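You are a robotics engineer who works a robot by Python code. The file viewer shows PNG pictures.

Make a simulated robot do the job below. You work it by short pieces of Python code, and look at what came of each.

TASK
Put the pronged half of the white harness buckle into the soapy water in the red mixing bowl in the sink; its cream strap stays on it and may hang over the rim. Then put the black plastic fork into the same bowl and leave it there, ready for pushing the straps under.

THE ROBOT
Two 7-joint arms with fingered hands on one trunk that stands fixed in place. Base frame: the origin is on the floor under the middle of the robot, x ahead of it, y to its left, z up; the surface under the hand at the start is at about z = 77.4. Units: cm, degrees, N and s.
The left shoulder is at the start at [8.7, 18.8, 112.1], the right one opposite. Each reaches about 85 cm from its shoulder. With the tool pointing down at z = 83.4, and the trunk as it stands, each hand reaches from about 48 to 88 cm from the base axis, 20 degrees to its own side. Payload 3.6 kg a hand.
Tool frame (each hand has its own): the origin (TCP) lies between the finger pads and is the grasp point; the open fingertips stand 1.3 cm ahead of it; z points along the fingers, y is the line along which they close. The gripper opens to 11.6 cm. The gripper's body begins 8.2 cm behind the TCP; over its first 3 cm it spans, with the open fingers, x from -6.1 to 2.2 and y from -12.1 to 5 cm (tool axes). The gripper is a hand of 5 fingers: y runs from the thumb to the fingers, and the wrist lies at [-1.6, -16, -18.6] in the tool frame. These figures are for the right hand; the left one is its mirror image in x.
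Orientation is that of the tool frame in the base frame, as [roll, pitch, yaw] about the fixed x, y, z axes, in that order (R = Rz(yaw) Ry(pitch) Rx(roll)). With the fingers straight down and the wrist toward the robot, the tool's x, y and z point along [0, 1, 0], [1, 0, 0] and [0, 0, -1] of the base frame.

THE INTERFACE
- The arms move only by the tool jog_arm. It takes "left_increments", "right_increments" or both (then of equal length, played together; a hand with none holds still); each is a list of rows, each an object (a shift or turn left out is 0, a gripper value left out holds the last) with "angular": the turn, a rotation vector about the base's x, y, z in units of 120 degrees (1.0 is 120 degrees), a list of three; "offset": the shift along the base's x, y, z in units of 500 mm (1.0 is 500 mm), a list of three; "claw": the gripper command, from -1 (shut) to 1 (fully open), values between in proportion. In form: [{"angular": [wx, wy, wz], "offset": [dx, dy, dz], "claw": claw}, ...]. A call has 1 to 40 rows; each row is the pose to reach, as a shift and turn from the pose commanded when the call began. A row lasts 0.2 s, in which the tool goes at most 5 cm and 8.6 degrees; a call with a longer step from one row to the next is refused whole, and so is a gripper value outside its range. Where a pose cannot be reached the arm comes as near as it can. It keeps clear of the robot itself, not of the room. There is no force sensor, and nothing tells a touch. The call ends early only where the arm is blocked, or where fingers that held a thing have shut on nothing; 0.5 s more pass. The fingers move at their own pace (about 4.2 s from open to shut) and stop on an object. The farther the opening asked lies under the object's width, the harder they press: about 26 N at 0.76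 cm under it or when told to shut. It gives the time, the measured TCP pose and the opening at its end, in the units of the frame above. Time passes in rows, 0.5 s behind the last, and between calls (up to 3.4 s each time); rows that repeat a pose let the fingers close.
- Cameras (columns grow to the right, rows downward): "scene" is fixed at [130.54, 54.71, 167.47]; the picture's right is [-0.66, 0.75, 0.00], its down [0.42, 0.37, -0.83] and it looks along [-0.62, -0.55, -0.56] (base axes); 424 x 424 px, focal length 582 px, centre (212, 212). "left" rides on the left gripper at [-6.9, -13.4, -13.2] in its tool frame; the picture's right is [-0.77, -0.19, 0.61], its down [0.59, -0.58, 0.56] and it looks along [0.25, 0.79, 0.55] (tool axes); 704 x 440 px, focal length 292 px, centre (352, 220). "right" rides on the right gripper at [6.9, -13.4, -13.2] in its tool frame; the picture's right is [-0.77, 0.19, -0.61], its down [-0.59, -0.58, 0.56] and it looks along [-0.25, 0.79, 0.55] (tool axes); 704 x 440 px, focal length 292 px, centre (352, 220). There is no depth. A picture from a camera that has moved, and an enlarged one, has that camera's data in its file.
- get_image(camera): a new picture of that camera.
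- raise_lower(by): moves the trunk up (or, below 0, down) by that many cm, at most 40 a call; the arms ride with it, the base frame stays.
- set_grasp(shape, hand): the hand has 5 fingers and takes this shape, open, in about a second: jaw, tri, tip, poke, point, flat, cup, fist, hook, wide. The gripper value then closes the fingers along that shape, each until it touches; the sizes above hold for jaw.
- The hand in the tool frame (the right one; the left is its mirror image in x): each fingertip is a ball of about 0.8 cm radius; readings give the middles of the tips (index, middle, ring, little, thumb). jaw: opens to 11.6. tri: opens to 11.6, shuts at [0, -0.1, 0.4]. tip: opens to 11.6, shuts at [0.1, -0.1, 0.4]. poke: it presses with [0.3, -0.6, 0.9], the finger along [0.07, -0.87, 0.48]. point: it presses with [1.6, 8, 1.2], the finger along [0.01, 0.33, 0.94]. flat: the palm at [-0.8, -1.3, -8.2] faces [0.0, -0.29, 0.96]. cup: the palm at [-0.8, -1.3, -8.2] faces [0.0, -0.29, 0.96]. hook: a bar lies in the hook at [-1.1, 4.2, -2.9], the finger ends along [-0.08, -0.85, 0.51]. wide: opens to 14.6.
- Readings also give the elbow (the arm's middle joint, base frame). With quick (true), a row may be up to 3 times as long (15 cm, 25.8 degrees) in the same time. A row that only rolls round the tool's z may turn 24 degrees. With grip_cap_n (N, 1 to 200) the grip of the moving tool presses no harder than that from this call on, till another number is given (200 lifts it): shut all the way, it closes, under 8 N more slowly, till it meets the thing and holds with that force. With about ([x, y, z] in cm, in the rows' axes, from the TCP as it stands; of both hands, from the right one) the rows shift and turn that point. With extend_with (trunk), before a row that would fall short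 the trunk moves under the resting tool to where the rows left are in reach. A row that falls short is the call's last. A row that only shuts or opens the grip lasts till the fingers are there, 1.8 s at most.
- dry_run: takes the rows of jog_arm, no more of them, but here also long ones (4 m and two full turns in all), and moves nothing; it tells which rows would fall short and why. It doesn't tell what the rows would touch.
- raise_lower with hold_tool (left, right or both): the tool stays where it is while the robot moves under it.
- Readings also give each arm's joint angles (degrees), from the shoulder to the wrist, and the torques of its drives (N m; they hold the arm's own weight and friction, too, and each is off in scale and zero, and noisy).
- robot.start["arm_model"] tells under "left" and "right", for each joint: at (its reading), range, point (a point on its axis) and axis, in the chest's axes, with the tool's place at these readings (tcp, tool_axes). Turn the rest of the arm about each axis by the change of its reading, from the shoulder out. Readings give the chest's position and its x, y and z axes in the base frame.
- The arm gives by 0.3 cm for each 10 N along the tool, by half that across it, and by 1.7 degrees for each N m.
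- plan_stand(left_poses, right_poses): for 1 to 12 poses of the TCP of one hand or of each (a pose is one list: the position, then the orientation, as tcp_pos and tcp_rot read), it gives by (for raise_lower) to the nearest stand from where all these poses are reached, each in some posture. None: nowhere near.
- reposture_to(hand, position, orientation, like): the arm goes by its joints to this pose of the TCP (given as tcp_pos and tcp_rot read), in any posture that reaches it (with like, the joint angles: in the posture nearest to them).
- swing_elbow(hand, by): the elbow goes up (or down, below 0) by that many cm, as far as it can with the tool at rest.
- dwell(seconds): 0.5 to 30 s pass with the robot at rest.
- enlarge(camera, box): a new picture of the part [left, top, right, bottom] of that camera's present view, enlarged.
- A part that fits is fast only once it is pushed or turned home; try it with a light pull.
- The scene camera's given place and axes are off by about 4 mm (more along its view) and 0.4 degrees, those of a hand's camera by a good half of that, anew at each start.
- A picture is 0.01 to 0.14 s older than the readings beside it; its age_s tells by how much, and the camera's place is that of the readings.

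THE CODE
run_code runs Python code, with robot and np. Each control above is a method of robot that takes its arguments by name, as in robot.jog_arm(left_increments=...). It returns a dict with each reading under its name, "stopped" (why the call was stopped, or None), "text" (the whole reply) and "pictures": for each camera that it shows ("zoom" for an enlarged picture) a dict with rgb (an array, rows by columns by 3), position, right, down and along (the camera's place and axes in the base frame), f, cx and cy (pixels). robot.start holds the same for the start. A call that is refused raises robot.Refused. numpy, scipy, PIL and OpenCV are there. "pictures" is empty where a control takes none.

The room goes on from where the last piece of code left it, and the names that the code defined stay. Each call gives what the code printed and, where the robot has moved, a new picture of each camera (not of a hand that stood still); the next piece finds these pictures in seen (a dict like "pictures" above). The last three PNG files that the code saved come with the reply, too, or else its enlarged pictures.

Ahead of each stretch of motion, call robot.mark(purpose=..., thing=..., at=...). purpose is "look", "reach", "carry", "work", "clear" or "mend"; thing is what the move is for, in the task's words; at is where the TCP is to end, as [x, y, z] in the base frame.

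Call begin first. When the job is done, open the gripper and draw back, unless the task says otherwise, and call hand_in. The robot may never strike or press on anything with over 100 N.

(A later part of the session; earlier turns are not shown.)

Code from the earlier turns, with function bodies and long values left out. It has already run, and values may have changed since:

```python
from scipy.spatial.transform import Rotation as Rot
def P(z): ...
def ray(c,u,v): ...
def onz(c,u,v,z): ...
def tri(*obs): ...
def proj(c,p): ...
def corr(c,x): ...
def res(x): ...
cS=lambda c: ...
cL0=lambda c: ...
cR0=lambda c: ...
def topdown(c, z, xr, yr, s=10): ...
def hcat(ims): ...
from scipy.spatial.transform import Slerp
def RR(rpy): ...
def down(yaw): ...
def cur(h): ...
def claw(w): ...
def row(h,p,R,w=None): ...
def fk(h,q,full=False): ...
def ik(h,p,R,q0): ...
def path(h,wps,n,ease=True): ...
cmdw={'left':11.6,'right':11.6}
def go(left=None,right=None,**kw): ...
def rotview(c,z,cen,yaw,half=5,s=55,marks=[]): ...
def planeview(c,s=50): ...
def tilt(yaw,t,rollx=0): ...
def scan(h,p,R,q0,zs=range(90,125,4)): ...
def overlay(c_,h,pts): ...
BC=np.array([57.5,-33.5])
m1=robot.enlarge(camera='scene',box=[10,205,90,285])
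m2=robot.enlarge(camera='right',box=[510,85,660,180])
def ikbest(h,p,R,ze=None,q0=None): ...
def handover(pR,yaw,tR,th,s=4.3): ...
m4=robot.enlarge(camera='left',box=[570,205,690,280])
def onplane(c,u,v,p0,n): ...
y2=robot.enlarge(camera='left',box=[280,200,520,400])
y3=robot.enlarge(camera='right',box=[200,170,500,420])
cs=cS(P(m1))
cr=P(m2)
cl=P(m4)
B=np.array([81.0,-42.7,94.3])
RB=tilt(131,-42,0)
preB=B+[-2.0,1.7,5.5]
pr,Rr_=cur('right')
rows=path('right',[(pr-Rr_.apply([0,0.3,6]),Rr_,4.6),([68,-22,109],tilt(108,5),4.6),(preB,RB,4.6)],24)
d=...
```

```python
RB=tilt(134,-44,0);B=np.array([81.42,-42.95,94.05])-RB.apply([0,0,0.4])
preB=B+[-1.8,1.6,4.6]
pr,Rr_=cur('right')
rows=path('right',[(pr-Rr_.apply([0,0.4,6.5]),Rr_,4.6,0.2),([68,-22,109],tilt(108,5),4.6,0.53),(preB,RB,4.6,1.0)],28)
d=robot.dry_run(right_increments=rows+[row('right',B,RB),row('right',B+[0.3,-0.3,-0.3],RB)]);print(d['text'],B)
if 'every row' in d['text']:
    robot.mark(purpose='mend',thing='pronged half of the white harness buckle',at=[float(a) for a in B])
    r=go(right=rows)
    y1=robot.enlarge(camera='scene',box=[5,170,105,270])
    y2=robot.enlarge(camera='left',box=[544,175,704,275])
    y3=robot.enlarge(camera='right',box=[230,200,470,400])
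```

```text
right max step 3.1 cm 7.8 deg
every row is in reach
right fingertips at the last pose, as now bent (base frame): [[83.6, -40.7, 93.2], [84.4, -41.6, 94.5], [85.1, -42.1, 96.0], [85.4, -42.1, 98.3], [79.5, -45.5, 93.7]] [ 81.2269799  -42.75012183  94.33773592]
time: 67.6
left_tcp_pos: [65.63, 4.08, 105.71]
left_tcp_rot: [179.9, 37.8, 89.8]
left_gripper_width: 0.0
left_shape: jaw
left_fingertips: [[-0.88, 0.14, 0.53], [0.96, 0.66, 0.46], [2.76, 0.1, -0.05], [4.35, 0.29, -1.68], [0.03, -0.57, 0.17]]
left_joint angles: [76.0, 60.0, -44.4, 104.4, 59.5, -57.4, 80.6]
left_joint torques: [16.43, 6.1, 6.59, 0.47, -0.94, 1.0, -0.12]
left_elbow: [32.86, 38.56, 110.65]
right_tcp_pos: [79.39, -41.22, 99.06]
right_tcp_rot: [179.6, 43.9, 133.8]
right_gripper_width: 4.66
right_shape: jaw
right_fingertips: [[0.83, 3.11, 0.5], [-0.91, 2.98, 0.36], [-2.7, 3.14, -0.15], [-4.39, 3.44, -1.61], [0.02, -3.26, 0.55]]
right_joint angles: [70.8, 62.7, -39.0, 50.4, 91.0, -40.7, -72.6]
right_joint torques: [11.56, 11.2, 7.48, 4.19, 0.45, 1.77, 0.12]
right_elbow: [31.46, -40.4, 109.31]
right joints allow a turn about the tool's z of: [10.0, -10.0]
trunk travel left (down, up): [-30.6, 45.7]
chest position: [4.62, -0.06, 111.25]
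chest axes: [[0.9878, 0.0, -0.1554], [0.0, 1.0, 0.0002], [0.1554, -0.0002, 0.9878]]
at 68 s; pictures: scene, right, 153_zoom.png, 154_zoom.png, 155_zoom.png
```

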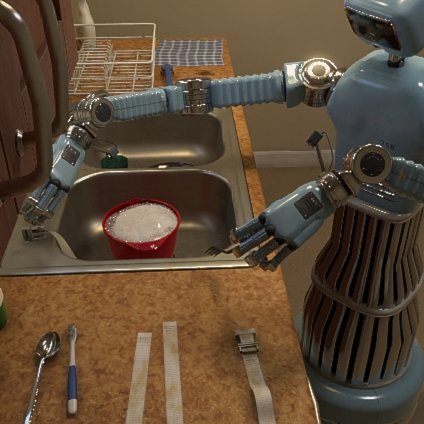

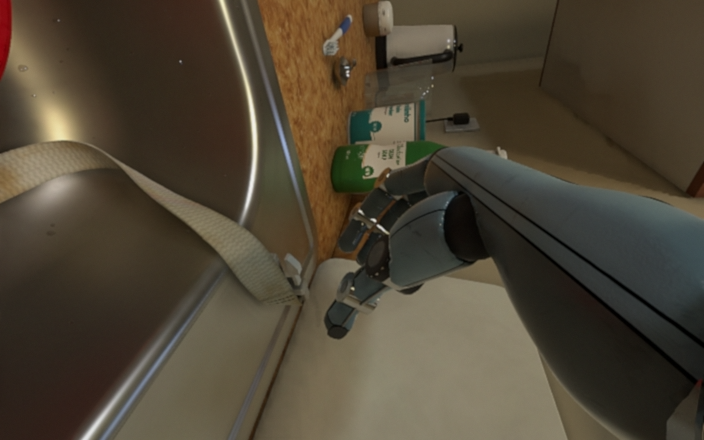

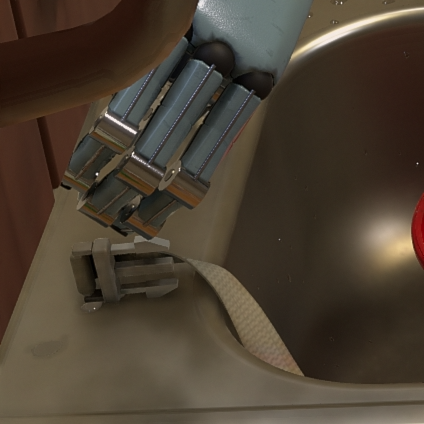

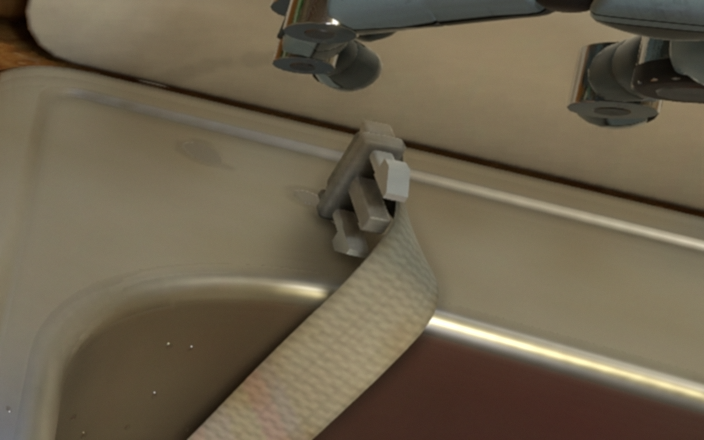

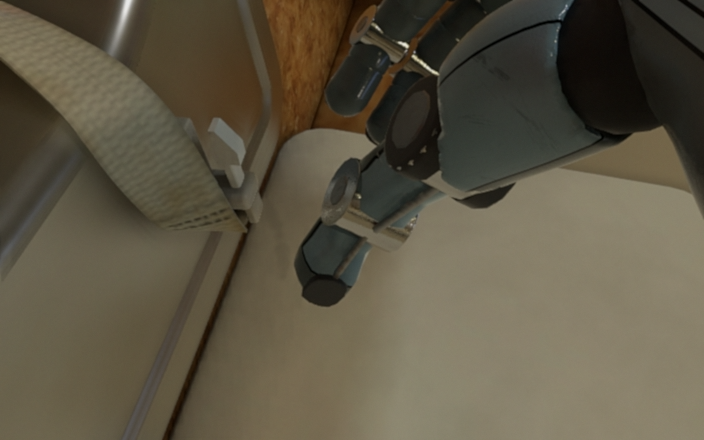

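```python
print(tri((P(y3),214,125),(P(y2),397,197),(cS(P(y1)),170,243)),proj(P(y3),[78.73,-40.42,94.83]),proj(P(y3),[81.24,-42.54,95.27]))
rows=path('right',[(B,RB,3.8)],7)
robot.mark(purpose='mend',thing='pronged half of the white harness buckle',at=[float(a) for a in B])
r=go(right=rows)
y1=robot.enlarge(camera='scene',box=[5,180,95,270])
y2=robot.enlarge(camera='left',box=[564,190,704,278])
y3=robot.enlarge(camera='right',box=[250,200,450,360])
```

```text
(array([ 78.67, -40.15,  94.76]), [0.05, 0.18, 0.18]) [215.35338534 135.20964941] [254.63183443 198.9920189 ]
right max step 1.02 cm 0.1 deg
time: 69.5
left_tcp_pos: [65.64, 4.09, 105.72]
left_tcp_rot: [179.9, 37.8, 89.8]
left_gripper_width: 0.0
left_shape: jaw
left_fingertips: [[-0.88, 0.14, 0.53], [0.96, 0.66, 0.46], [2.76, 0.1, -0.05], [4.35, 0.29, -1.68], [0.03, -0.57, 0.17]]
left_joint angles: [76.0, 60.0, -44.4, 104.4, 59.5, -57.4, 80.6]
left_joint torques: [16.13, 5.95, 6.69, 0.3, -0.9, 1.04, -0.17]
left_elbow: [32.86, 38.56, 110.65]
right_tcp_pos: [81.24, -42.56, 94.35]
right_tcp_rot: [179.6, 43.9, 133.8]
right_gripper_width: 3.85
right_shape: jaw
right_fingertips: [[1.03, 2.59, 0.48], [-0.94, 2.54, 0.5], [-2.73, 2.77, -0.13], [-4.37, 3.09, -1.65], [0.03, -2.71, 0.48]]
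right_joint angles: [71.6, 54.5, -34.8, 34.3, 95.9, -40.0, -89.0]
right_joint torques: [12.33, 11.34, 5.93, 5.5, 0.57, 1.54, 0.11]
right_elbow: [33.68, -37.3, 107.6]
right joints allow a turn about the tool's z of: [10.0, 0.0]
trunk travel left (down, up): [-30.6, 45.7]
chest position: [4.62, -0.05, 111.25]
chest axes: [[0.9878, 0.0, -0.1555], [0.0, 1.0, 0.0001], [0.1555, -0.0001, 0.9878]]
at 69 s; pictures: scene, right, 158_zoom.png, 159_zoom.png, 160_zoom.png
```

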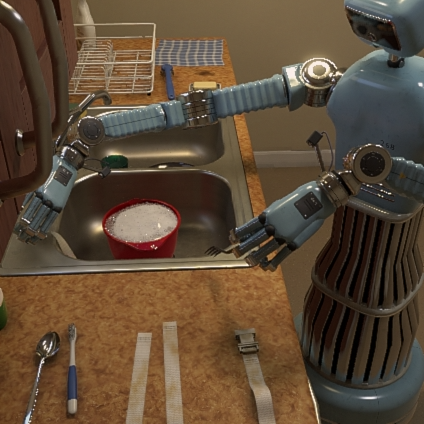

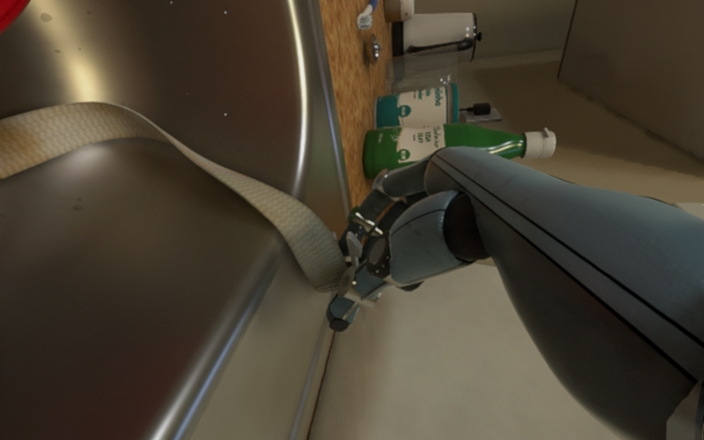

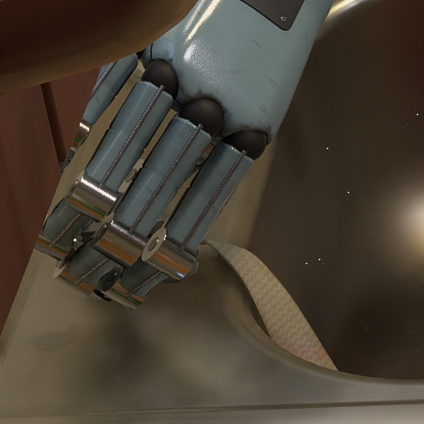

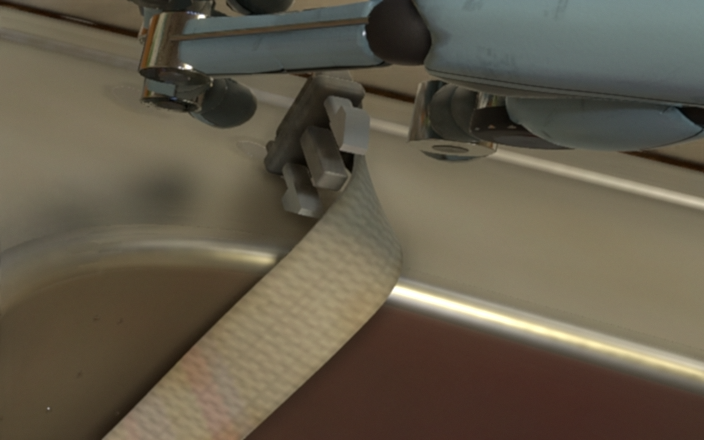

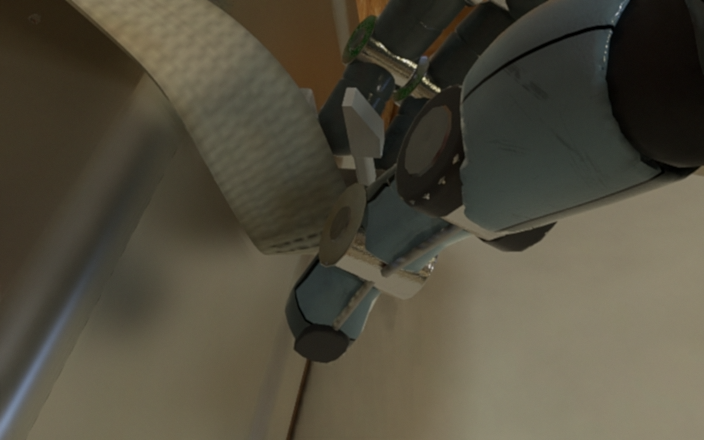

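```python
r=go(right=[{'claw':-1.0}]*3,grip_cap_n=12)
y2=robot.enlarge(camera='left',box=[564,190,704,278])
y3=robot.enlarge(camera='right',box=[250,200,450,360])
```

```text
time: 72.2
left_tcp_pos: [65.63, 4.09, 105.71]
left_tcp_rot: [179.9, 37.8, 89.8]
left_gripper_width: 0.0
left_shape: jaw
left_fingertips: [[-0.88, 0.14, 0.53], [0.96, 0.66, 0.46], [2.76, 0.1, -0.05], [4.35, 0.29, -1.68], [0.03, -0.57, 0.17]]
left_joint angles: [76.0, 60.0, -44.4, 104.4, 59.5, -57.4, 80.6]
left_joint torques: [16.37, 5.94, 6.54, 0.22, -0.93, 0.99, -0.15]
left_elbow: [32.86, 38.56, 110.65]
right_tcp_pos: [81.23, -42.57, 94.38]
right_tcp_rot: [179.6, 43.9, 133.8]
right_gripper_width: 0.74
right_shape: jaw
right_fingertips: [[0.97, 1.42, 0.5], [-0.94, 1.11, 0.43], [-2.68, 0.65, -0.1], [-4.32, 1.03, -1.69], [-0.1, -0.82, 0.35]]
right_joint angles: [71.6, 54.6, -34.9, 34.4, 95.8, -40.0, -88.9]
right_joint torques: [12.43, 11.0, 5.73, 5.32, 0.64, 1.31, 0.09]
right_elbow: [33.68, -37.3, 107.6]
right joints allow a turn about the tool's z of: [10.0, 0.0]
trunk travel left (down, up): [-30.6, 45.7]
chest position: [4.62, -0.05, 111.25]
chest axes: [[0.9878, 0.0, -0.1554], [0.0, 1.0, 0.0001], [0.1554, -0.0001, 0.9878]]
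at 72 s; pictures: scene, right, 163_zoom.png, 164_zoom.png
```

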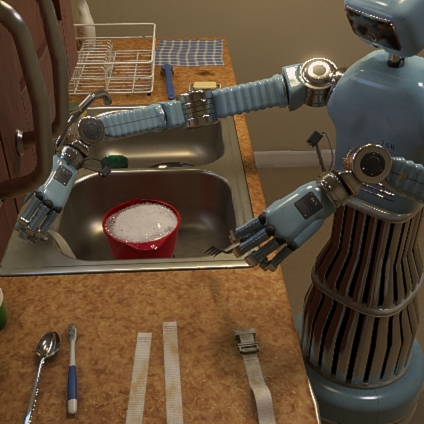

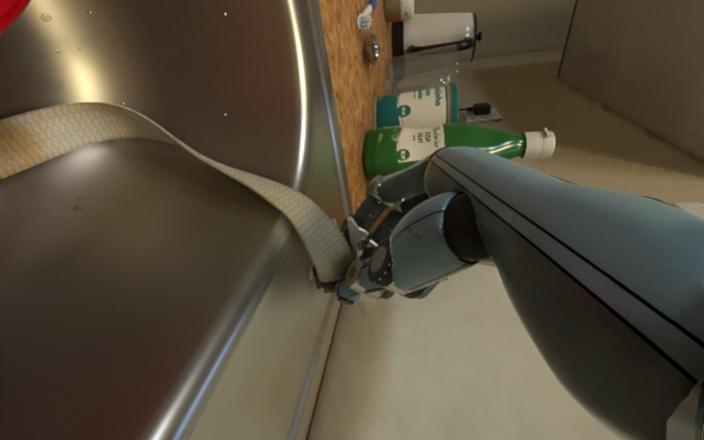

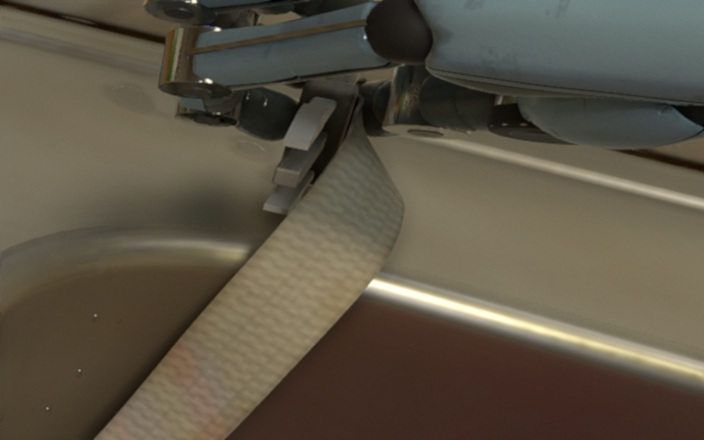

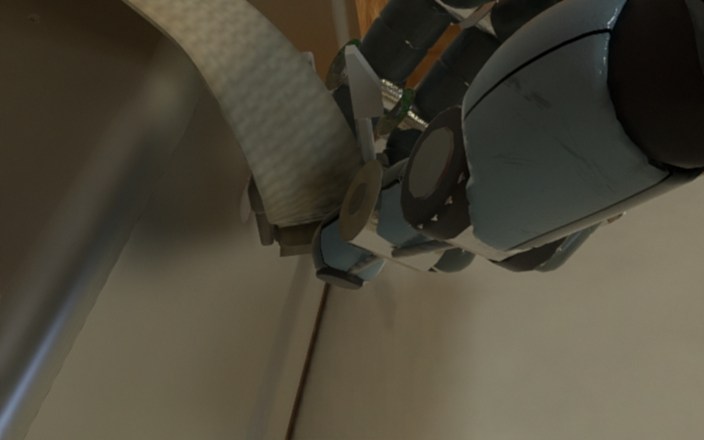

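```python
p,R=cur('right');cmdw['right']=0
RD=tilt(80,-32)
rows=path('right',[(p+[-2,1,5],R,0,0.22),([59.0,-37.5,105],RD,0,1.0)],18)
d=robot.dry_run(right_increments=rows+[row('right',[59,-37.5,91],RD)]);print(d['text'])
if 'every row' in d['text']:
    robot.mark(purpose='mend',thing='pronged half of the white harness buckle',at=[59.5,-37,91.3])
    r=go(right=rows)
    y1=robot.enlarge(camera='scene',box=[50,110,220,280])
    y2=robot.enlarge(camera='left',box=[504,240,704,440])
```

```text
right max step 2.1 cm 6.3 deg
every row is in reach
right fingertips at the last pose, as now bent (base frame): [[60.5, -37.3, 90.0], [60.0, -38.8, 91.1], [59.3, -39.9, 92.4], [59.5, -40.5, 94.7], [58.1, -37.6, 90.7]]
time: 76.2
left_tcp_pos: [65.63, 4.08, 105.72]
left_tcp_rot: [179.9, 37.8, 89.8]
left_gripper_width: 0.0
left_shape: jaw
left_fingertips: [[-0.88, 0.14, 0.53], [0.96, 0.66, 0.46], [2.76, 0.1, -0.05], [4.35, 0.29, -1.68], [0.03, -0.57, 0.17]]
left_joint angles: [76.0, 60.0, -44.4, 104.4, 59.5, -57.4, 80.6]
left_joint torques: [16.29, 6.35, 6.53, 0.68, -0.97, 0.98, -0.11]
left_elbow: [32.86, 38.56, 110.65]
right_tcp_pos: [59.01, -37.61, 104.78]
right_tcp_rot: [179.7, 32.0, 79.7]
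right_gripper_width: 0.54
right_shape: jaw
right_fingertips: [[0.97, 1.42, 0.5], [-1.01, 1.17, 0.41], [-2.68, 0.65, -0.1], [-4.32, 1.03, -1.69], [-0.07, -0.73, 0.3]]
right_joint angles: [70.7, 81.9, -42.0, 113.2, 44.4, -93.1, 37.0]
right_joint torques: [9.17, 8.69, 9.18, -0.3, -0.91, 0.28, 0.04]
right_elbow: [23.99, -45.93, 114.95]
right joints allow a turn about the tool's z of: [30.0, -90.0]
trunk travel left (down, up): [-30.6, 45.7]
chest position: [4.62, -0.05, 111.26]
chest axes: [[0.9878, 0.0, -0.1554], [0.0, 1.0, 0.0001], [0.1554, -0.0001, 0.9878]]
at 76 s; pictures: scene, right, 168_zoom.png, 169_zoom.png
```

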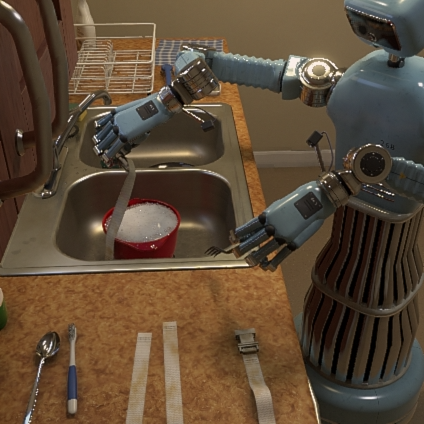

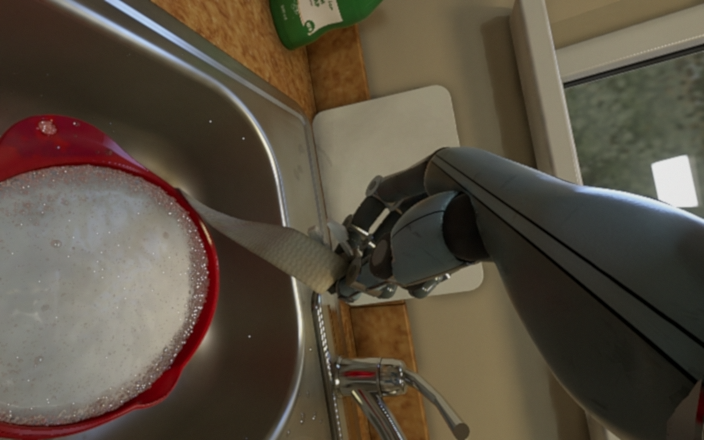

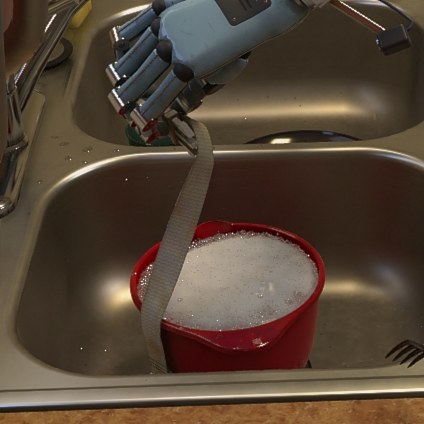

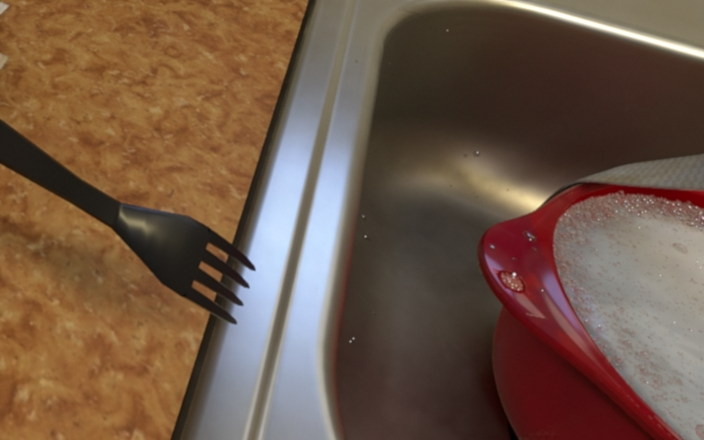

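```python
rows=path('right',[([56.8,-39.3,100.5],RD,0),([57.0,-39.0,95.5],RD,0)],9)
d=robot.dry_run(right_increments=rows);print(d['text'])
if 'every row' in d['text']:
    r=go(right=rows)
    y1=robot.enlarge(camera='scene',box=[70,140,210,280])
    y2=robot.enlarge(camera='left',box=[564,300,704,440])
```

```text
right max step 1.4 cm 0.1 deg
every row is in reach
right fingertips at the last pose, as now bent (base frame): [[58.5, -38.7, 94.7], [57.9, -40.2, 95.8], [57.3, -41.3, 97.1], [57.5, -41.9, 99.4], [56.3, -39.0, 95.5]]
time: 82.2
left_tcp_pos: [65.63, 4.1, 105.72]
left_tcp_rot: [179.9, 37.8, 89.8]
left_gripper_width: 0.0
left_shape: jaw
left_fingertips: [[-0.88, 0.14, 0.53], [0.96, 0.66, 0.46], [2.76, 0.1, -0.05], [4.35, 0.29, -1.68], [0.03, -0.57, 0.17]]
left_joint angles: [75.8, 60.0, -44.5, 104.3, 59.4, -57.3, 80.6]
left_joint torques: [16.24, 5.91, 6.56, 0.56, -0.89, 1.04, -0.15]
left_elbow: [32.88, 38.76, 110.62]
right_tcp_pos: [57.03, -39.06, 95.68]
right_tcp_rot: [-179.4, 31.8, 80.5]
right_gripper_width: 0.53
right_shape: jaw
right_fingertips: [[0.97, 1.42, 0.5], [-1.01, 1.17, 0.41], [-2.68, 0.65, -0.1], [-4.32, 1.03, -1.69], [-0.13, -0.7, 0.21]]
right_joint angles: [58.2, 85.1, -46.0, 119.0, 37.0, -84.2, 46.7]
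right_joint torques: [8.03, 10.02, 9.98, 0.21, -1.0, 0.19, 0.13]
right_elbow: [21.71, -47.53, 112.78]
right joints allow a turn about the tool's z of: [30.0, -100.0]
trunk travel left (down, up): [-30.6, 45.7]
chest position: [4.57, -0.04, 111.42]
chest axes: [[0.988, 0.0001, -0.1544], [-0.0001, 1.0, 0.0001], [0.1544, -0.0001, 0.988]]
at 82 s; pictures: scene, right, 173_zoom.png, 174_zoom.png
```

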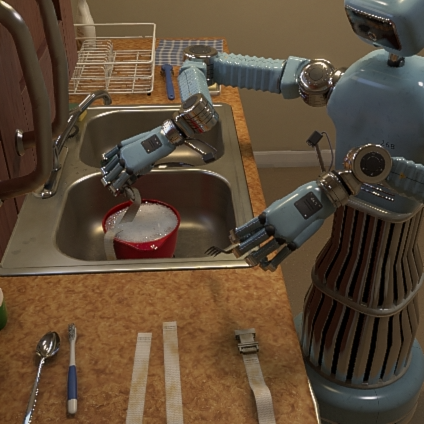

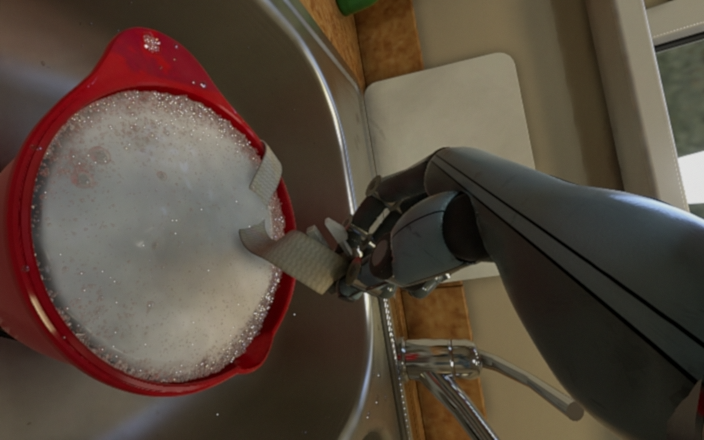

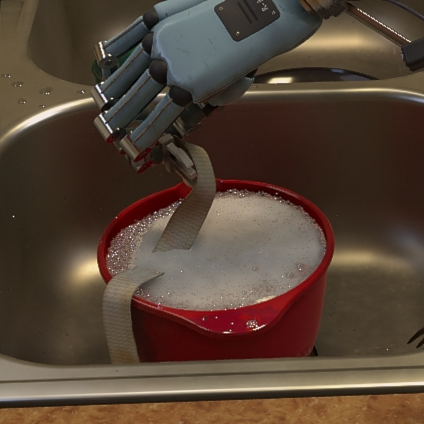

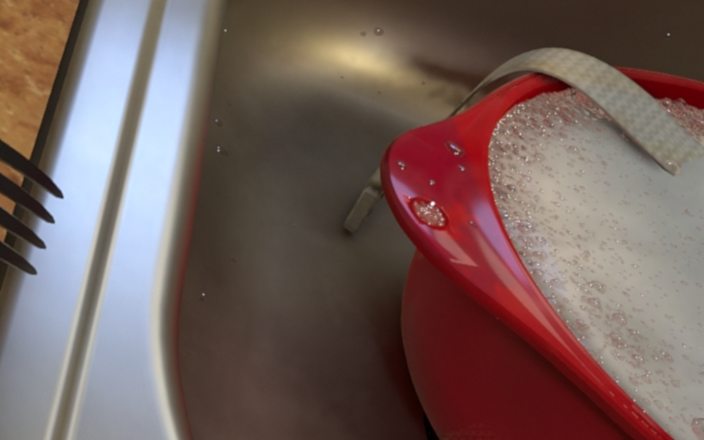

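```python
rows=path('right',[([58.0,-37.8,90.4],RD,0)],6)
d=robot.dry_run(right_increments=rows);print(d['text'])
if 'every row' in d['text']:
    robot.mark(purpose='mend',thing='pronged half of the white harness buckle',at=[58.0,-37.8,90.4])
    rows+=[dict(rows[-1],claw=claw(3.8))]*2
    r=go(right=rows)
    y1=robot.enlarge(camera='scene',box=[70,140,210,280])
    y2=robot.enlarge(camera='left',box=[564,300,704,440])
```

```text
right max step 1.2 cm 0.1 deg
every row is in reach
right fingertips at the last pose, as now bent (base frame): [[59.4, -37.4, 89.4], [58.9, -38.9, 90.5], [58.3, -40.0, 91.8], [58.5, -40.6, 94.1], [57.3, -37.7, 90.2]]
time: 86.1
left_tcp_pos: [65.63, 4.09, 105.71]
left_tcp_rot: [179.9, 37.8, 89.8]
left_gripper_width: 0.0
left_shape: jaw
left_fingertips: [[-0.88, 0.14, 0.53], [0.96, 0.66, 0.46], [2.76, 0.1, -0.05], [4.35, 0.29, -1.68], [0.03, -0.57, 0.17]]
left_joint angles: [75.8, 60.0, -44.5, 104.3, 59.4, -57.3, 80.6]
left_joint torques: [16.41, 5.96, 6.54, 0.44, -0.95, 1.0, -0.14]
left_elbow: [32.88, 38.76, 110.62]
right_tcp_pos: [58.08, -37.74, 90.49]
right_tcp_rot: [-179.9, 32.2, 80.0]
right_gripper_width: 3.82
right_shape: jaw
right_fingertips: [[0.89, 2.79, 0.46], [-0.95, 2.75, 0.49], [-2.74, 2.69, -0.21], [-4.42, 2.94, -1.65], [-0.02, -2.64, 0.43]]
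right_joint angles: [54.9, 78.7, -49.4, 116.8, 28.4, -84.3, 50.5]
right_joint torques: [8.12, 10.6, 9.66, 1.41, -1.0, -0.02, 0.05]
right_elbow: [23.06, -46.53, 109.3]
right joints allow a turn about the tool's z of: [40.0, -110.0]
trunk travel left (down, up): [-30.6, 45.7]
chest position: [4.57, -0.04, 111.41]
chest axes: [[0.988, 0.0, -0.1544], [0.0, 1.0, 0.0001], [0.1544, -0.0001, 0.988]]
at 86 s; pictures: scene, right, 178_zoom.png, 179_zoom.png
```

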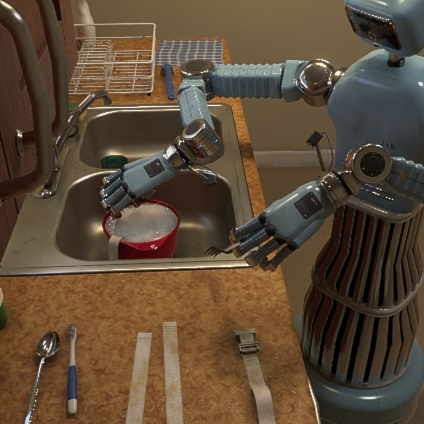

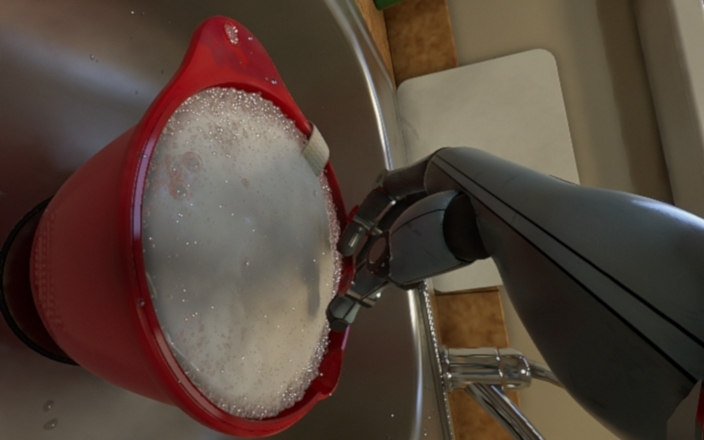

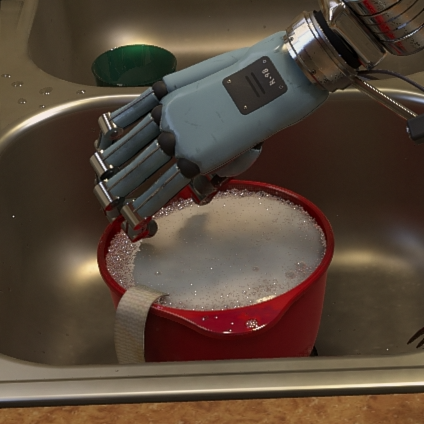

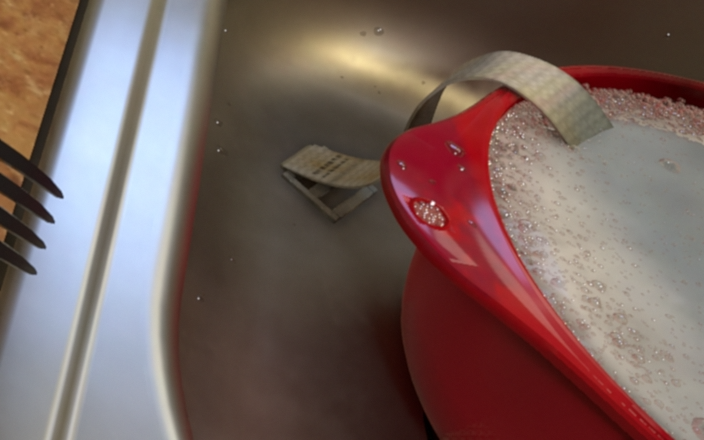

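```python
p,R=cur('right')
rows=path('right',[(p+[-0.8,-0.2,7],R,4.2,0.27),([39,-46,114],down(112),11.6,1.0)],18)
d=robot.dry_run(right_increments=rows);print(d['text'])
if 'every row' in d['text']:
    robot.mark(purpose='clear',thing='pronged half of the white harness buckle',at=[39,-46,114])
    r=go(right=rows)
    y1=robot.enlarge(camera='scene',box=[190,210,270,290])
    y2=robot.enlarge(camera='left',box=[280,200,520,400])
    y3=robot.enlarge(camera='right',box=[140,170,380,350])
```

```text
right max step 2.71 cm 5.4 deg
every row is in reach
right fingertips at the last pose, as now bent (base frame): [[41.1, -44.1, 113.3], [41.8, -45.9, 113.4], [42.4, -47.4, 113.9], [43.3, -48.9, 115.4], [36.4, -46.9, 113.4]]
time: 90.4
left_tcp_pos: [65.62, 4.08, 105.72]
left_tcp_rot: [179.9, 37.8, 89.8]
left_gripper_width: 0.0
left_shape: jaw
left_fingertips: [[-0.88, 0.14, 0.53], [0.96, 0.66, 0.46], [2.76, 0.1, -0.05], [4.35, 0.29, -1.68], [0.03, -0.57, 0.17]]
left_joint angles: [75.9, 60.0, -44.4, 104.3, 59.5, -57.4, 80.6]
left_joint torques: [16.58, 5.59, 6.52, 0.63, -0.97, 1.0, -0.12]
left_elbow: [32.89, 38.83, 110.47]
right_tcp_pos: [38.93, -45.83, 113.88]
right_tcp_rot: [179.9, 0.1, 112.0]
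right_gripper_width: 10.74
right_shape: jaw
right_fingertips: [[1.03, 6.59, 0.49], [-0.97, 6.51, 0.53], [-2.79, 6.59, -0.06], [-4.41, 6.57, -1.96], [0.0, -6.68, 0.46]]
right_joint angles: [85.3, 136.5, -68.0, 100.2, 142.5, -62.7, -37.2]
right_joint torques: [1.49, 4.21, 9.64, -3.15, 0.64, 1.24, -0.03]
right_elbow: [-2.2, -45.45, 124.97]
right joints allow a turn about the tool's z of: [140.0, -60.0]
trunk travel left (down, up): [-30.6, 45.7]
chest position: [4.73, -0.02, 111.28]
chest axes: [[0.9879, 0.0001, -0.1551], [0.0, 1.0, 0.0003], [0.1551, -0.0003, 0.9879]]
at 91 s; pictures: scene, right, 183_zoom.png, 184_zoom.png, 185_zoom.png
```

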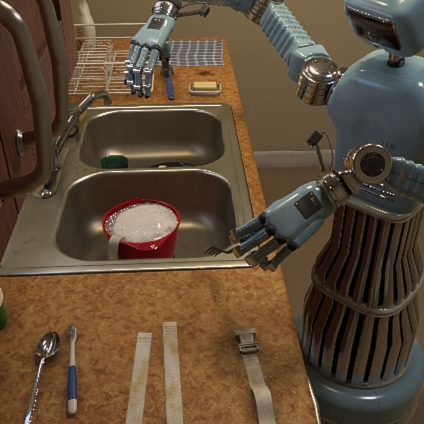

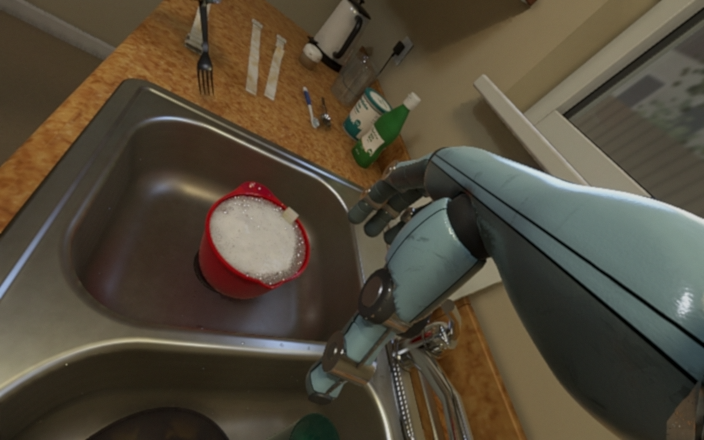

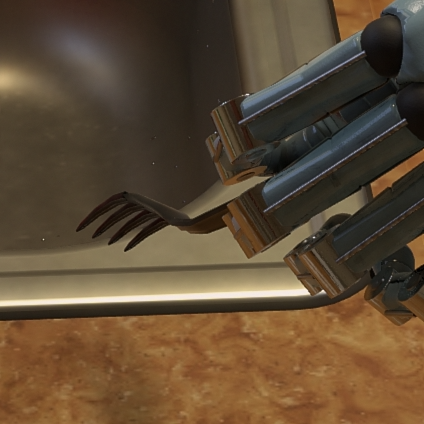

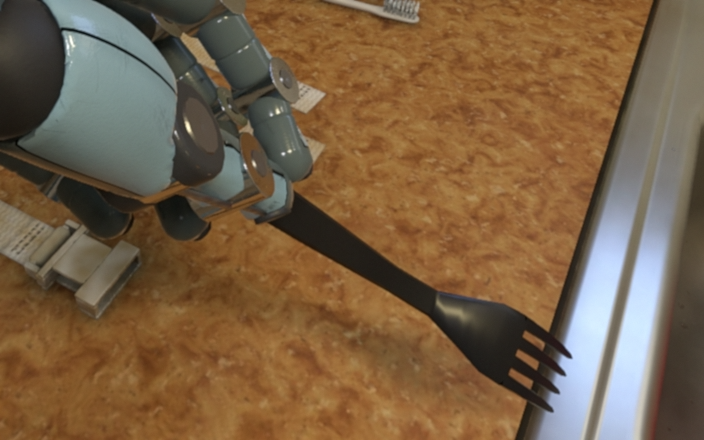

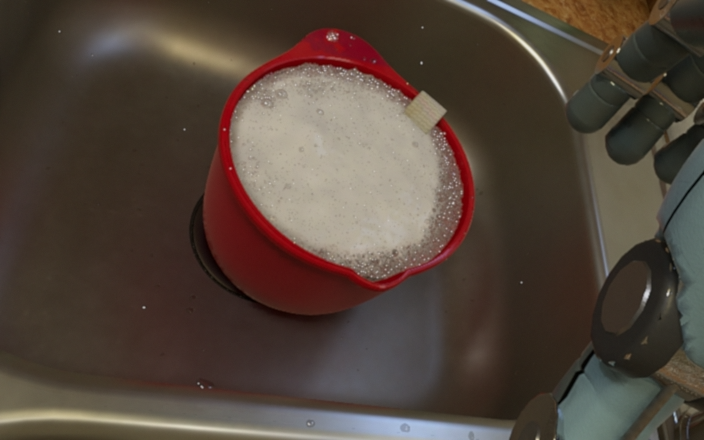

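```python
y4=robot.enlarge(camera='right',box=[150,20,270,105])
pl,Rl_=cur('left')
cs=cS(P(y1));cl=P(y2)
t1,_1=tri((cs,77,231),(cl,572,358));t4,_4=tri((cs,124,252),(cl,553,411));nk,_n=tri((cs,189,223),(cl,433,304))
print(t1,_1,t4,_4,nk,_n,np.linalg.norm(t1-t4))
T1,T4,NK=[Rl_.inv().apply(a-pl) for a in (t1,t4,nk)];print(T1.round(2),T4.round(2),NK.round(2))
overlay(P(y4),'left',[t1,t4,nk]).save('a.png')
print('strap entry',onz(P(y3),417,122,88.2).round(1),'rim',onz(P(y3),434,101,89.5).round(1))
```

```text
[62.9  -8.17 95.19] [0.09, 0.09] [61.64 -6.89 94.09] [0.1, 0.1] [63.78 -1.95 99.37] [0.01, 0.01] 2.106181378704119
[-3.23 -2.7  15.83] [-1.55 -3.97 15.91] [-0.88 -1.83  8.71]
strap entry [ 64.9 -32.6  88.2] rim [ 66.5 -32.   89.5]
at 93 s; pictures: a.png
```

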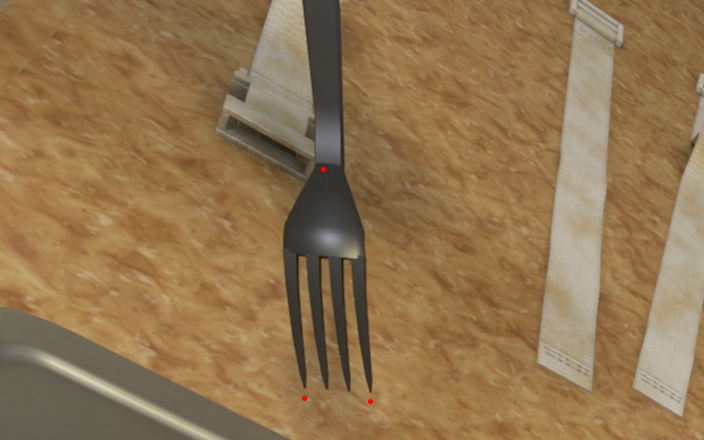

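```python
TL=(T1+T4)/2;pin=np.array([0.45,0,0.3]);dL=(TL-pin)/np.linalg.norm(TL-pin)
wL=T4-T1;wL-=dL*(wL@dL);wL/=np.linalg.norm(wL);nL=np.cross(dL,wL);print(dL,wL,nL)
def forkpose(tipw,hang,el,roll):
    h=np.array([np.cos(np.radians(hang)),np.sin(np.radians(hang)),0]);c,s=np.cos(np.radians(el)),np.sin(np.radians(el))
    dW=-h*c-np.array([0,0,s]);nW=h*s-np.array([0,0,c])   # roll 0: hollow side down
    nW=Rot.from_rotvec(dW*np.radians(roll)).apply(nW);wW=np.cross(nW,dW)
    R=Rot.from_matrix(np.c_[dW,wW,nW]@np.c_[dL,wL,nL].T)
    return np.array(tipw)-R.apply(TL),R
hp={'index tip':[-0.9,1.9,0.5],'mid tip':[0.95,1.9,0.5],'mid dip':[1.1,4.5,0],'ring tip':[2.8,1.9,0],'ring dip':[3.5,4.5,-0.4],'little tip':[4.4,2,-1.7],'little dip':[5.3,4,-2],'thumb':[0,-2,0.4],'heel':[6.1,-9,-13]}
for roll in (0,20,40,60):
    p_,R_=forkpose([53.2,-32.7,79.0],35,57,roll)
    q,er,pts=ikbest('left',p_,R_,110)
    print(roll,p_.round(1),R_.as_euler('xyz',degrees=True).round(0),q.round(0),round(er,2),pts.round(0).tolist())
    print('   ',{k:(p_+R_.apply(v)).round(1).tolist() for k,v in hp.items()})
    print('   ',robot.dry_run(left_increments=[row('left',p_+[0,0,12.5],R_),row('left',p_,R_)])['text'].split('\n')[0])
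```

```text
[-0.17567115 -0.20628743  0.96259293] [ 0.80280678 -0.59594289  0.01879763] [0.5697727  0.77607832 0.27029892]
0 [ 60.5 -28.   92.9] [-165.    9.   89.] [105.  -5. -64.  43.  55. -74.  73.] 0.0 [[36.0, 3.0, 113.0], [50.0, -23.0, 114.0]]
    {'index tip': [62.2, -29.1, 92.1], 'mid tip': [62.2, -27.3, 91.8], 'mid dip': [64.9, -27.2, 91.6], 'ring tip': [62.4, -25.4, 92.0], 'ring dip': [65.0, -24.8, 91.6], 'little tip': [62.9, -23.5, 93.3], 'little dip': [64.9, -22.7, 93.0], 'thumb': [58.5, -28.0, 93.0], 'heel': [55.2, -19.6, 106.6]}
    left hand would fall short: row 1 (row 1: the arm would meet the robot's body; short by 0.3 cm and 0.0 degrees; another posture of the arm reaches the last pose; with extend_with the robot looks for a place from which the rows are in reach)
20 [ 60.3 -28.   93. ] [-173.   17.   71.] [ 96.   9. -67.  65.  54. -59.  68.] 0.0 [[39.0, 10.0, 110.0], [50.0, -16.0, 112.0]]
    {'index tip': [61.7, -29.6, 92.6], 'mid tip': [62.3, -27.9, 92.0], 'mid dip': [64.9, -28.6, 92.2], 'ring tip': [63.0, -26.1, 91.9], 'ring dip': [65.7, -26.3, 91.8], 'little tip': [63.9, -24.3, 93.1], 'little dip': [66.1, -24.2, 92.9], 'thumb': [58.4, -27.4, 92.8], 'heel': [56.6, -16.2, 104.5]}
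    every row is in reach
40 [ 60.2 -27.9  93. ] [176.  22.  51.] [ 94.  18. -73.  71.  64. -36.  53.] 0.0 [[40.0, 16.0, 110.0], [52.0, -11.0, 109.0]]
    {'index tip': [61.1, -29.9, 93.0], 'mid tip': [62.2, -28.5, 92.3], 'mid dip': [64.4, -29.9, 92.9], 'ring tip': [63.4, -27.0, 92.1], 'ring dip': [65.9, -28.0, 92.3], 'little tip': [64.7, -25.4, 93.1], 'little dip': [66.9, -25.9, 93.1], 'thumb': [58.6, -26.8, 92.5], 'heel': [59.2, -13.7, 102.3]}
    every row is in reach
60 [ 60.1 -27.7  93. ] [165.  23.  29.] [ 90.  20. -74.  64. 109. -22.  -3.] 0.0 [[40.0, 17.0, 108.0], [56.0, -7.0, 105.0]]
    {'index tip': [60.4, -29.8, 93.4], 'mid tip': [61.8, -29.0, 92.7], 'mid dip': [63.5, -30.8, 93.7], 'ring tip': [63.4, -28.0, 92.4], 'ring dip': [65.5, -29.5, 93.1], 'little tip': [65.1, -26.6, 93.3], 'little dip': [67.0, -27.7, 93.7], 'thumb': [58.9, -26.3, 92.2], 'heel': [62.5, -12.5, 100.0]}
    every row is in reach
at 95 s; pictures: scene
```

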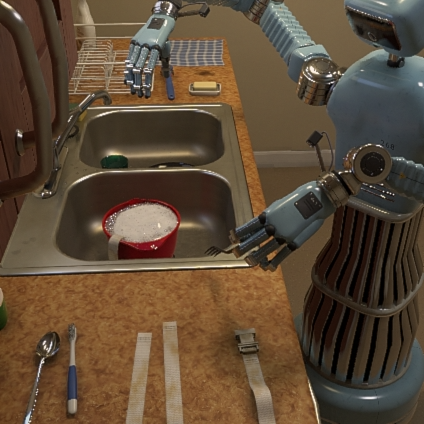

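```python
pF,RF=forkpose([53.2,-32.5,79.0],35,54,20)
print(pF.round(1),{k:(pF+RF.apply(v)).round(1).tolist() for k,v in hp.items()})
pl,Rl_=cur('left');cmdw['left']=0
Rm=Slerp([0,1],Rot.concatenate([Rl_,RF]))(0.72)
rows=path('left',[([62,-20,107.5],Rm,0),(pF+[0,0,11.5],RF,0)],16)
for rw in rows[1::2]:
    pp=pl+50*np.array(rw['offset']);R_=Rot.from_rotvec(np.radians(120*np.array(rw['angular'])))*Rl_
    w=pp+R_.apply(TL);print(pp.round(1),w.round(1),np.linalg.norm(w[:2]-BC).round(1))
d=robot.dry_run(left_increments=rows+[row('left',pF,RF,0)]);print(d['text'])
if 'every row' in d['text']:
    robot.mark(purpose='carry',thing='black plastic fork',at=[float(a) for a in pF])
    r=go(rows)
    y1=robot.enlarge(camera='scene',box=[85,130,235,280])
    y3=robot.enlarge(camera='right',box=[150,120,390,310])
```

```text
[ 60.9 -27.4  92.5] {'index tip': [62.3, -29.0, 92.1], 'mid tip': [62.8, -27.3, 91.5], 'mid dip': [65.4, -28.0, 91.5], 'ring tip': [63.5, -25.6, 91.3], 'ring dip': [66.2, -25.8, 91.1], 'little tip': [64.5, -23.7, 92.3], 'little dip': [66.7, -23.6, 92.0], 'thumb': [59.0, -26.7, 92.4], 'heel': [57.7, -15.2, 103.9]}
left max step 2.69 cm 2.5 deg
[ 65.3   1.8 106.2] [61.6 -9.5 94.9] 24.3
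[ 64.7  -2.1 106.7] [ 60.5 -12.9  95.1] 20.8
[ 63.9  -7.  107.2] [ 59.  -17.   95.1] 16.6
[ 63.1 -12.3 107.4] [ 57.5 -21.2  94.9] 12.3
[ 62.4 -17.5 107.5] [ 56.  -25.3  94.6] 8.4
[ 61.7 -22.  107.1] [ 54.7 -28.7  93.9] 5.6
[ 61.2 -25.4 105.3] [ 53.7 -31.1  91.9] 4.4
[ 60.9 -27.4 104. ] [ 53.2 -32.5  90.5] 4.4
every row is in reach
left fingertips at the last pose, as now bent (base frame): [[60.7, -28.3, 92.3], [61.7, -26.8, 91.6], [61.9, -24.8, 91.5], [62.9, -23.0, 92.5], [60.3, -27.1, 92.4]]
time: 100.7
left_tcp_pos: [60.92, -27.29, 104.05]
left_tcp_rot: [-171.3, 19.3, 71.8]
left_gripper_width: 0.0
left_shape: jaw
left_fingertips: [[-1.01, 0.07, 0.5], [0.94, 0.56, 0.54], [2.76, 0.1, -0.05], [4.35, 0.29, -1.68], [0.03, -0.57, 0.17]]
left_joint angles: [105.5, 11.1, -58.0, 59.7, 64.6, -67.0, 60.5]
left_joint torques: [18.08, 6.49, 4.96, 1.43, -0.87, 0.94, -0.04]
left_elbow: [38.8, 10.15, 116.42]
right_tcp_pos: [38.92, -45.84, 113.86]
right_tcp_rot: [180.0, 0.1, 112.0]
right_gripper_width: 10.74
right_shape: jaw
right_fingertips: [[1.03, 6.59, 0.49], [-0.97, 6.51, 0.53], [-2.79, 6.59, -0.06], [-4.41, 6.57, -1.96], [0.0, -6.68, 0.46]]
right_joint angles: [85.2, 136.4, -68.1, 100.2, 142.4, -62.6, -37.1]
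right_joint torques: [1.84, 4.09, 8.9, -3.43, 0.72, 1.31, -0.05]
right_elbow: [-2.11, -45.35, 124.95]
left joints allow a turn about the tool's z of: [50.0, -20.0]
trunk travel left (down, up): [-30.6, 45.7]
chest position: [4.63, -0.11, 111.48]
chest axes: [[0.988, 0.0, -0.1543], [0.0, 1.0, 0.0004], [0.1543, -0.0004, 0.988]]
at 101 s; pictures: scene, left, 195_zoom.png, 196_zoom.png
```

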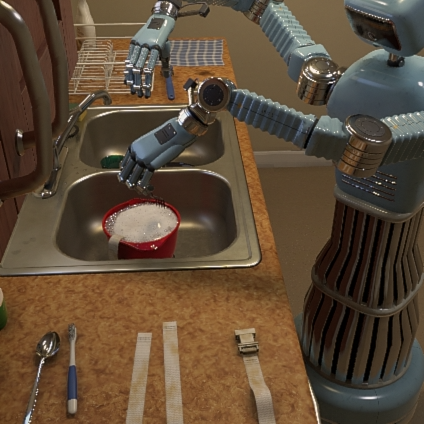

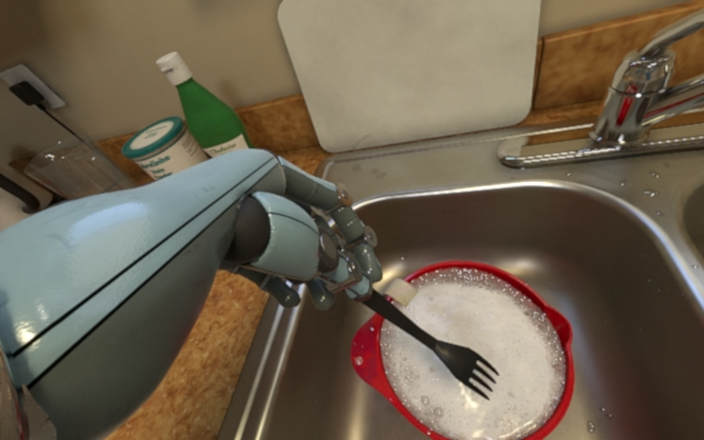

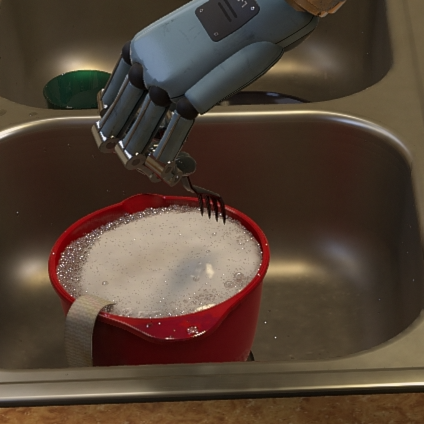

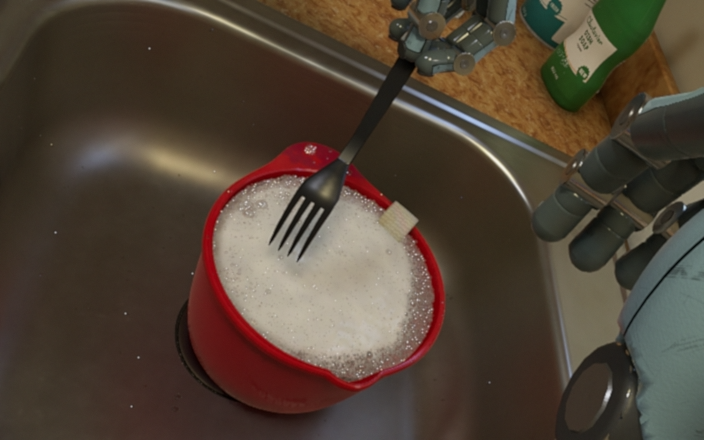

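```python
a,_a=tri((cS(P(y1)),202,216),(P(y3),297,262),(seen['left'],499,376));b,_b=tri((cS(P(y1)),225,224),(P(y3),269,245),(seen['left'],489,400))
print(a,_a,b,_b)
tipw=(a+b)/2;pl,Rl_=cur('left')
dl=np.array([53.3,-32.2,79.3])-tipw;print(dl)
if max(_a+_b)<0.5 and np.linalg.norm(dl-[0,0,-11.3])<1.3:
    robot.mark(purpose='carry',thing='black plastic fork',at=[float(v) for v in pl+dl])
    r=go(path('left',[(pl+dl,Rl_,0)],18))
    y1=robot.enlarge(camera='scene',box=[85,130,235,280])
    y3=robot.enlarge(camera='right',box=[150,120,390,310])
```

```text
[ 53.1  -32.55  91.01] [0.22, 0.03, 0.25] [ 52.43 -30.55  90.75] [0.17, 0.05, 0.21]
[  0.535  -0.65  -11.58 ]
left max step 0.87 cm 0.0 deg
time: 105.0
left_tcp_pos: [61.42, -27.94, 92.4]
left_tcp_rot: [-171.4, 19.4, 71.7]
left_gripper_width: 0.0
left_shape: jaw
left_fingertips: [[-1.01, 0.07, 0.5], [0.94, 0.56, 0.54], [2.76, 0.1, -0.05], [4.35, 0.29, -1.68], [0.03, -0.57, 0.17]]
left_joint angles: [95.6, 8.1, -64.9, 60.0, 56.8, -57.4, 64.3]
left_joint torques: [17.78, 5.23, 4.98, 2.04, -0.87, 0.8, -0.04]
left_elbow: [38.81, 9.86, 109.75]
right_tcp_pos: [38.93, -45.85, 113.86]
right_tcp_rot: [180.0, 0.1, 112.0]
right_gripper_width: 10.74
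right_shape: jaw
right_fingertips: [[1.03, 6.59, 0.49], [-0.97, 6.51, 0.53], [-2.79, 6.59, -0.06], [-4.41, 6.57, -1.96], [0.0, -6.68, 0.46]]
right_joint angles: [85.3, 136.4, -67.8, 100.1, 142.5, -62.8, -37.1]
right_joint torques: [1.85, 4.88, 9.16, -3.27, 0.7, 1.35, -0.03]
right_elbow: [-2.07, -45.24, 124.72]
left joints allow a turn about the tool's z of: [30.0, -30.0]
trunk travel left (down, up): [-30.6, 45.7]
chest position: [4.67, -0.05, 111.33]
chest axes: [[0.9878, 0.0001, -0.1557], [0.0, 1.0, 0.0005], [0.1557, -0.0005, 0.9878]]
at 105 s; pictures: scene, left, 199_zoom.png, 200_zoom.png
```

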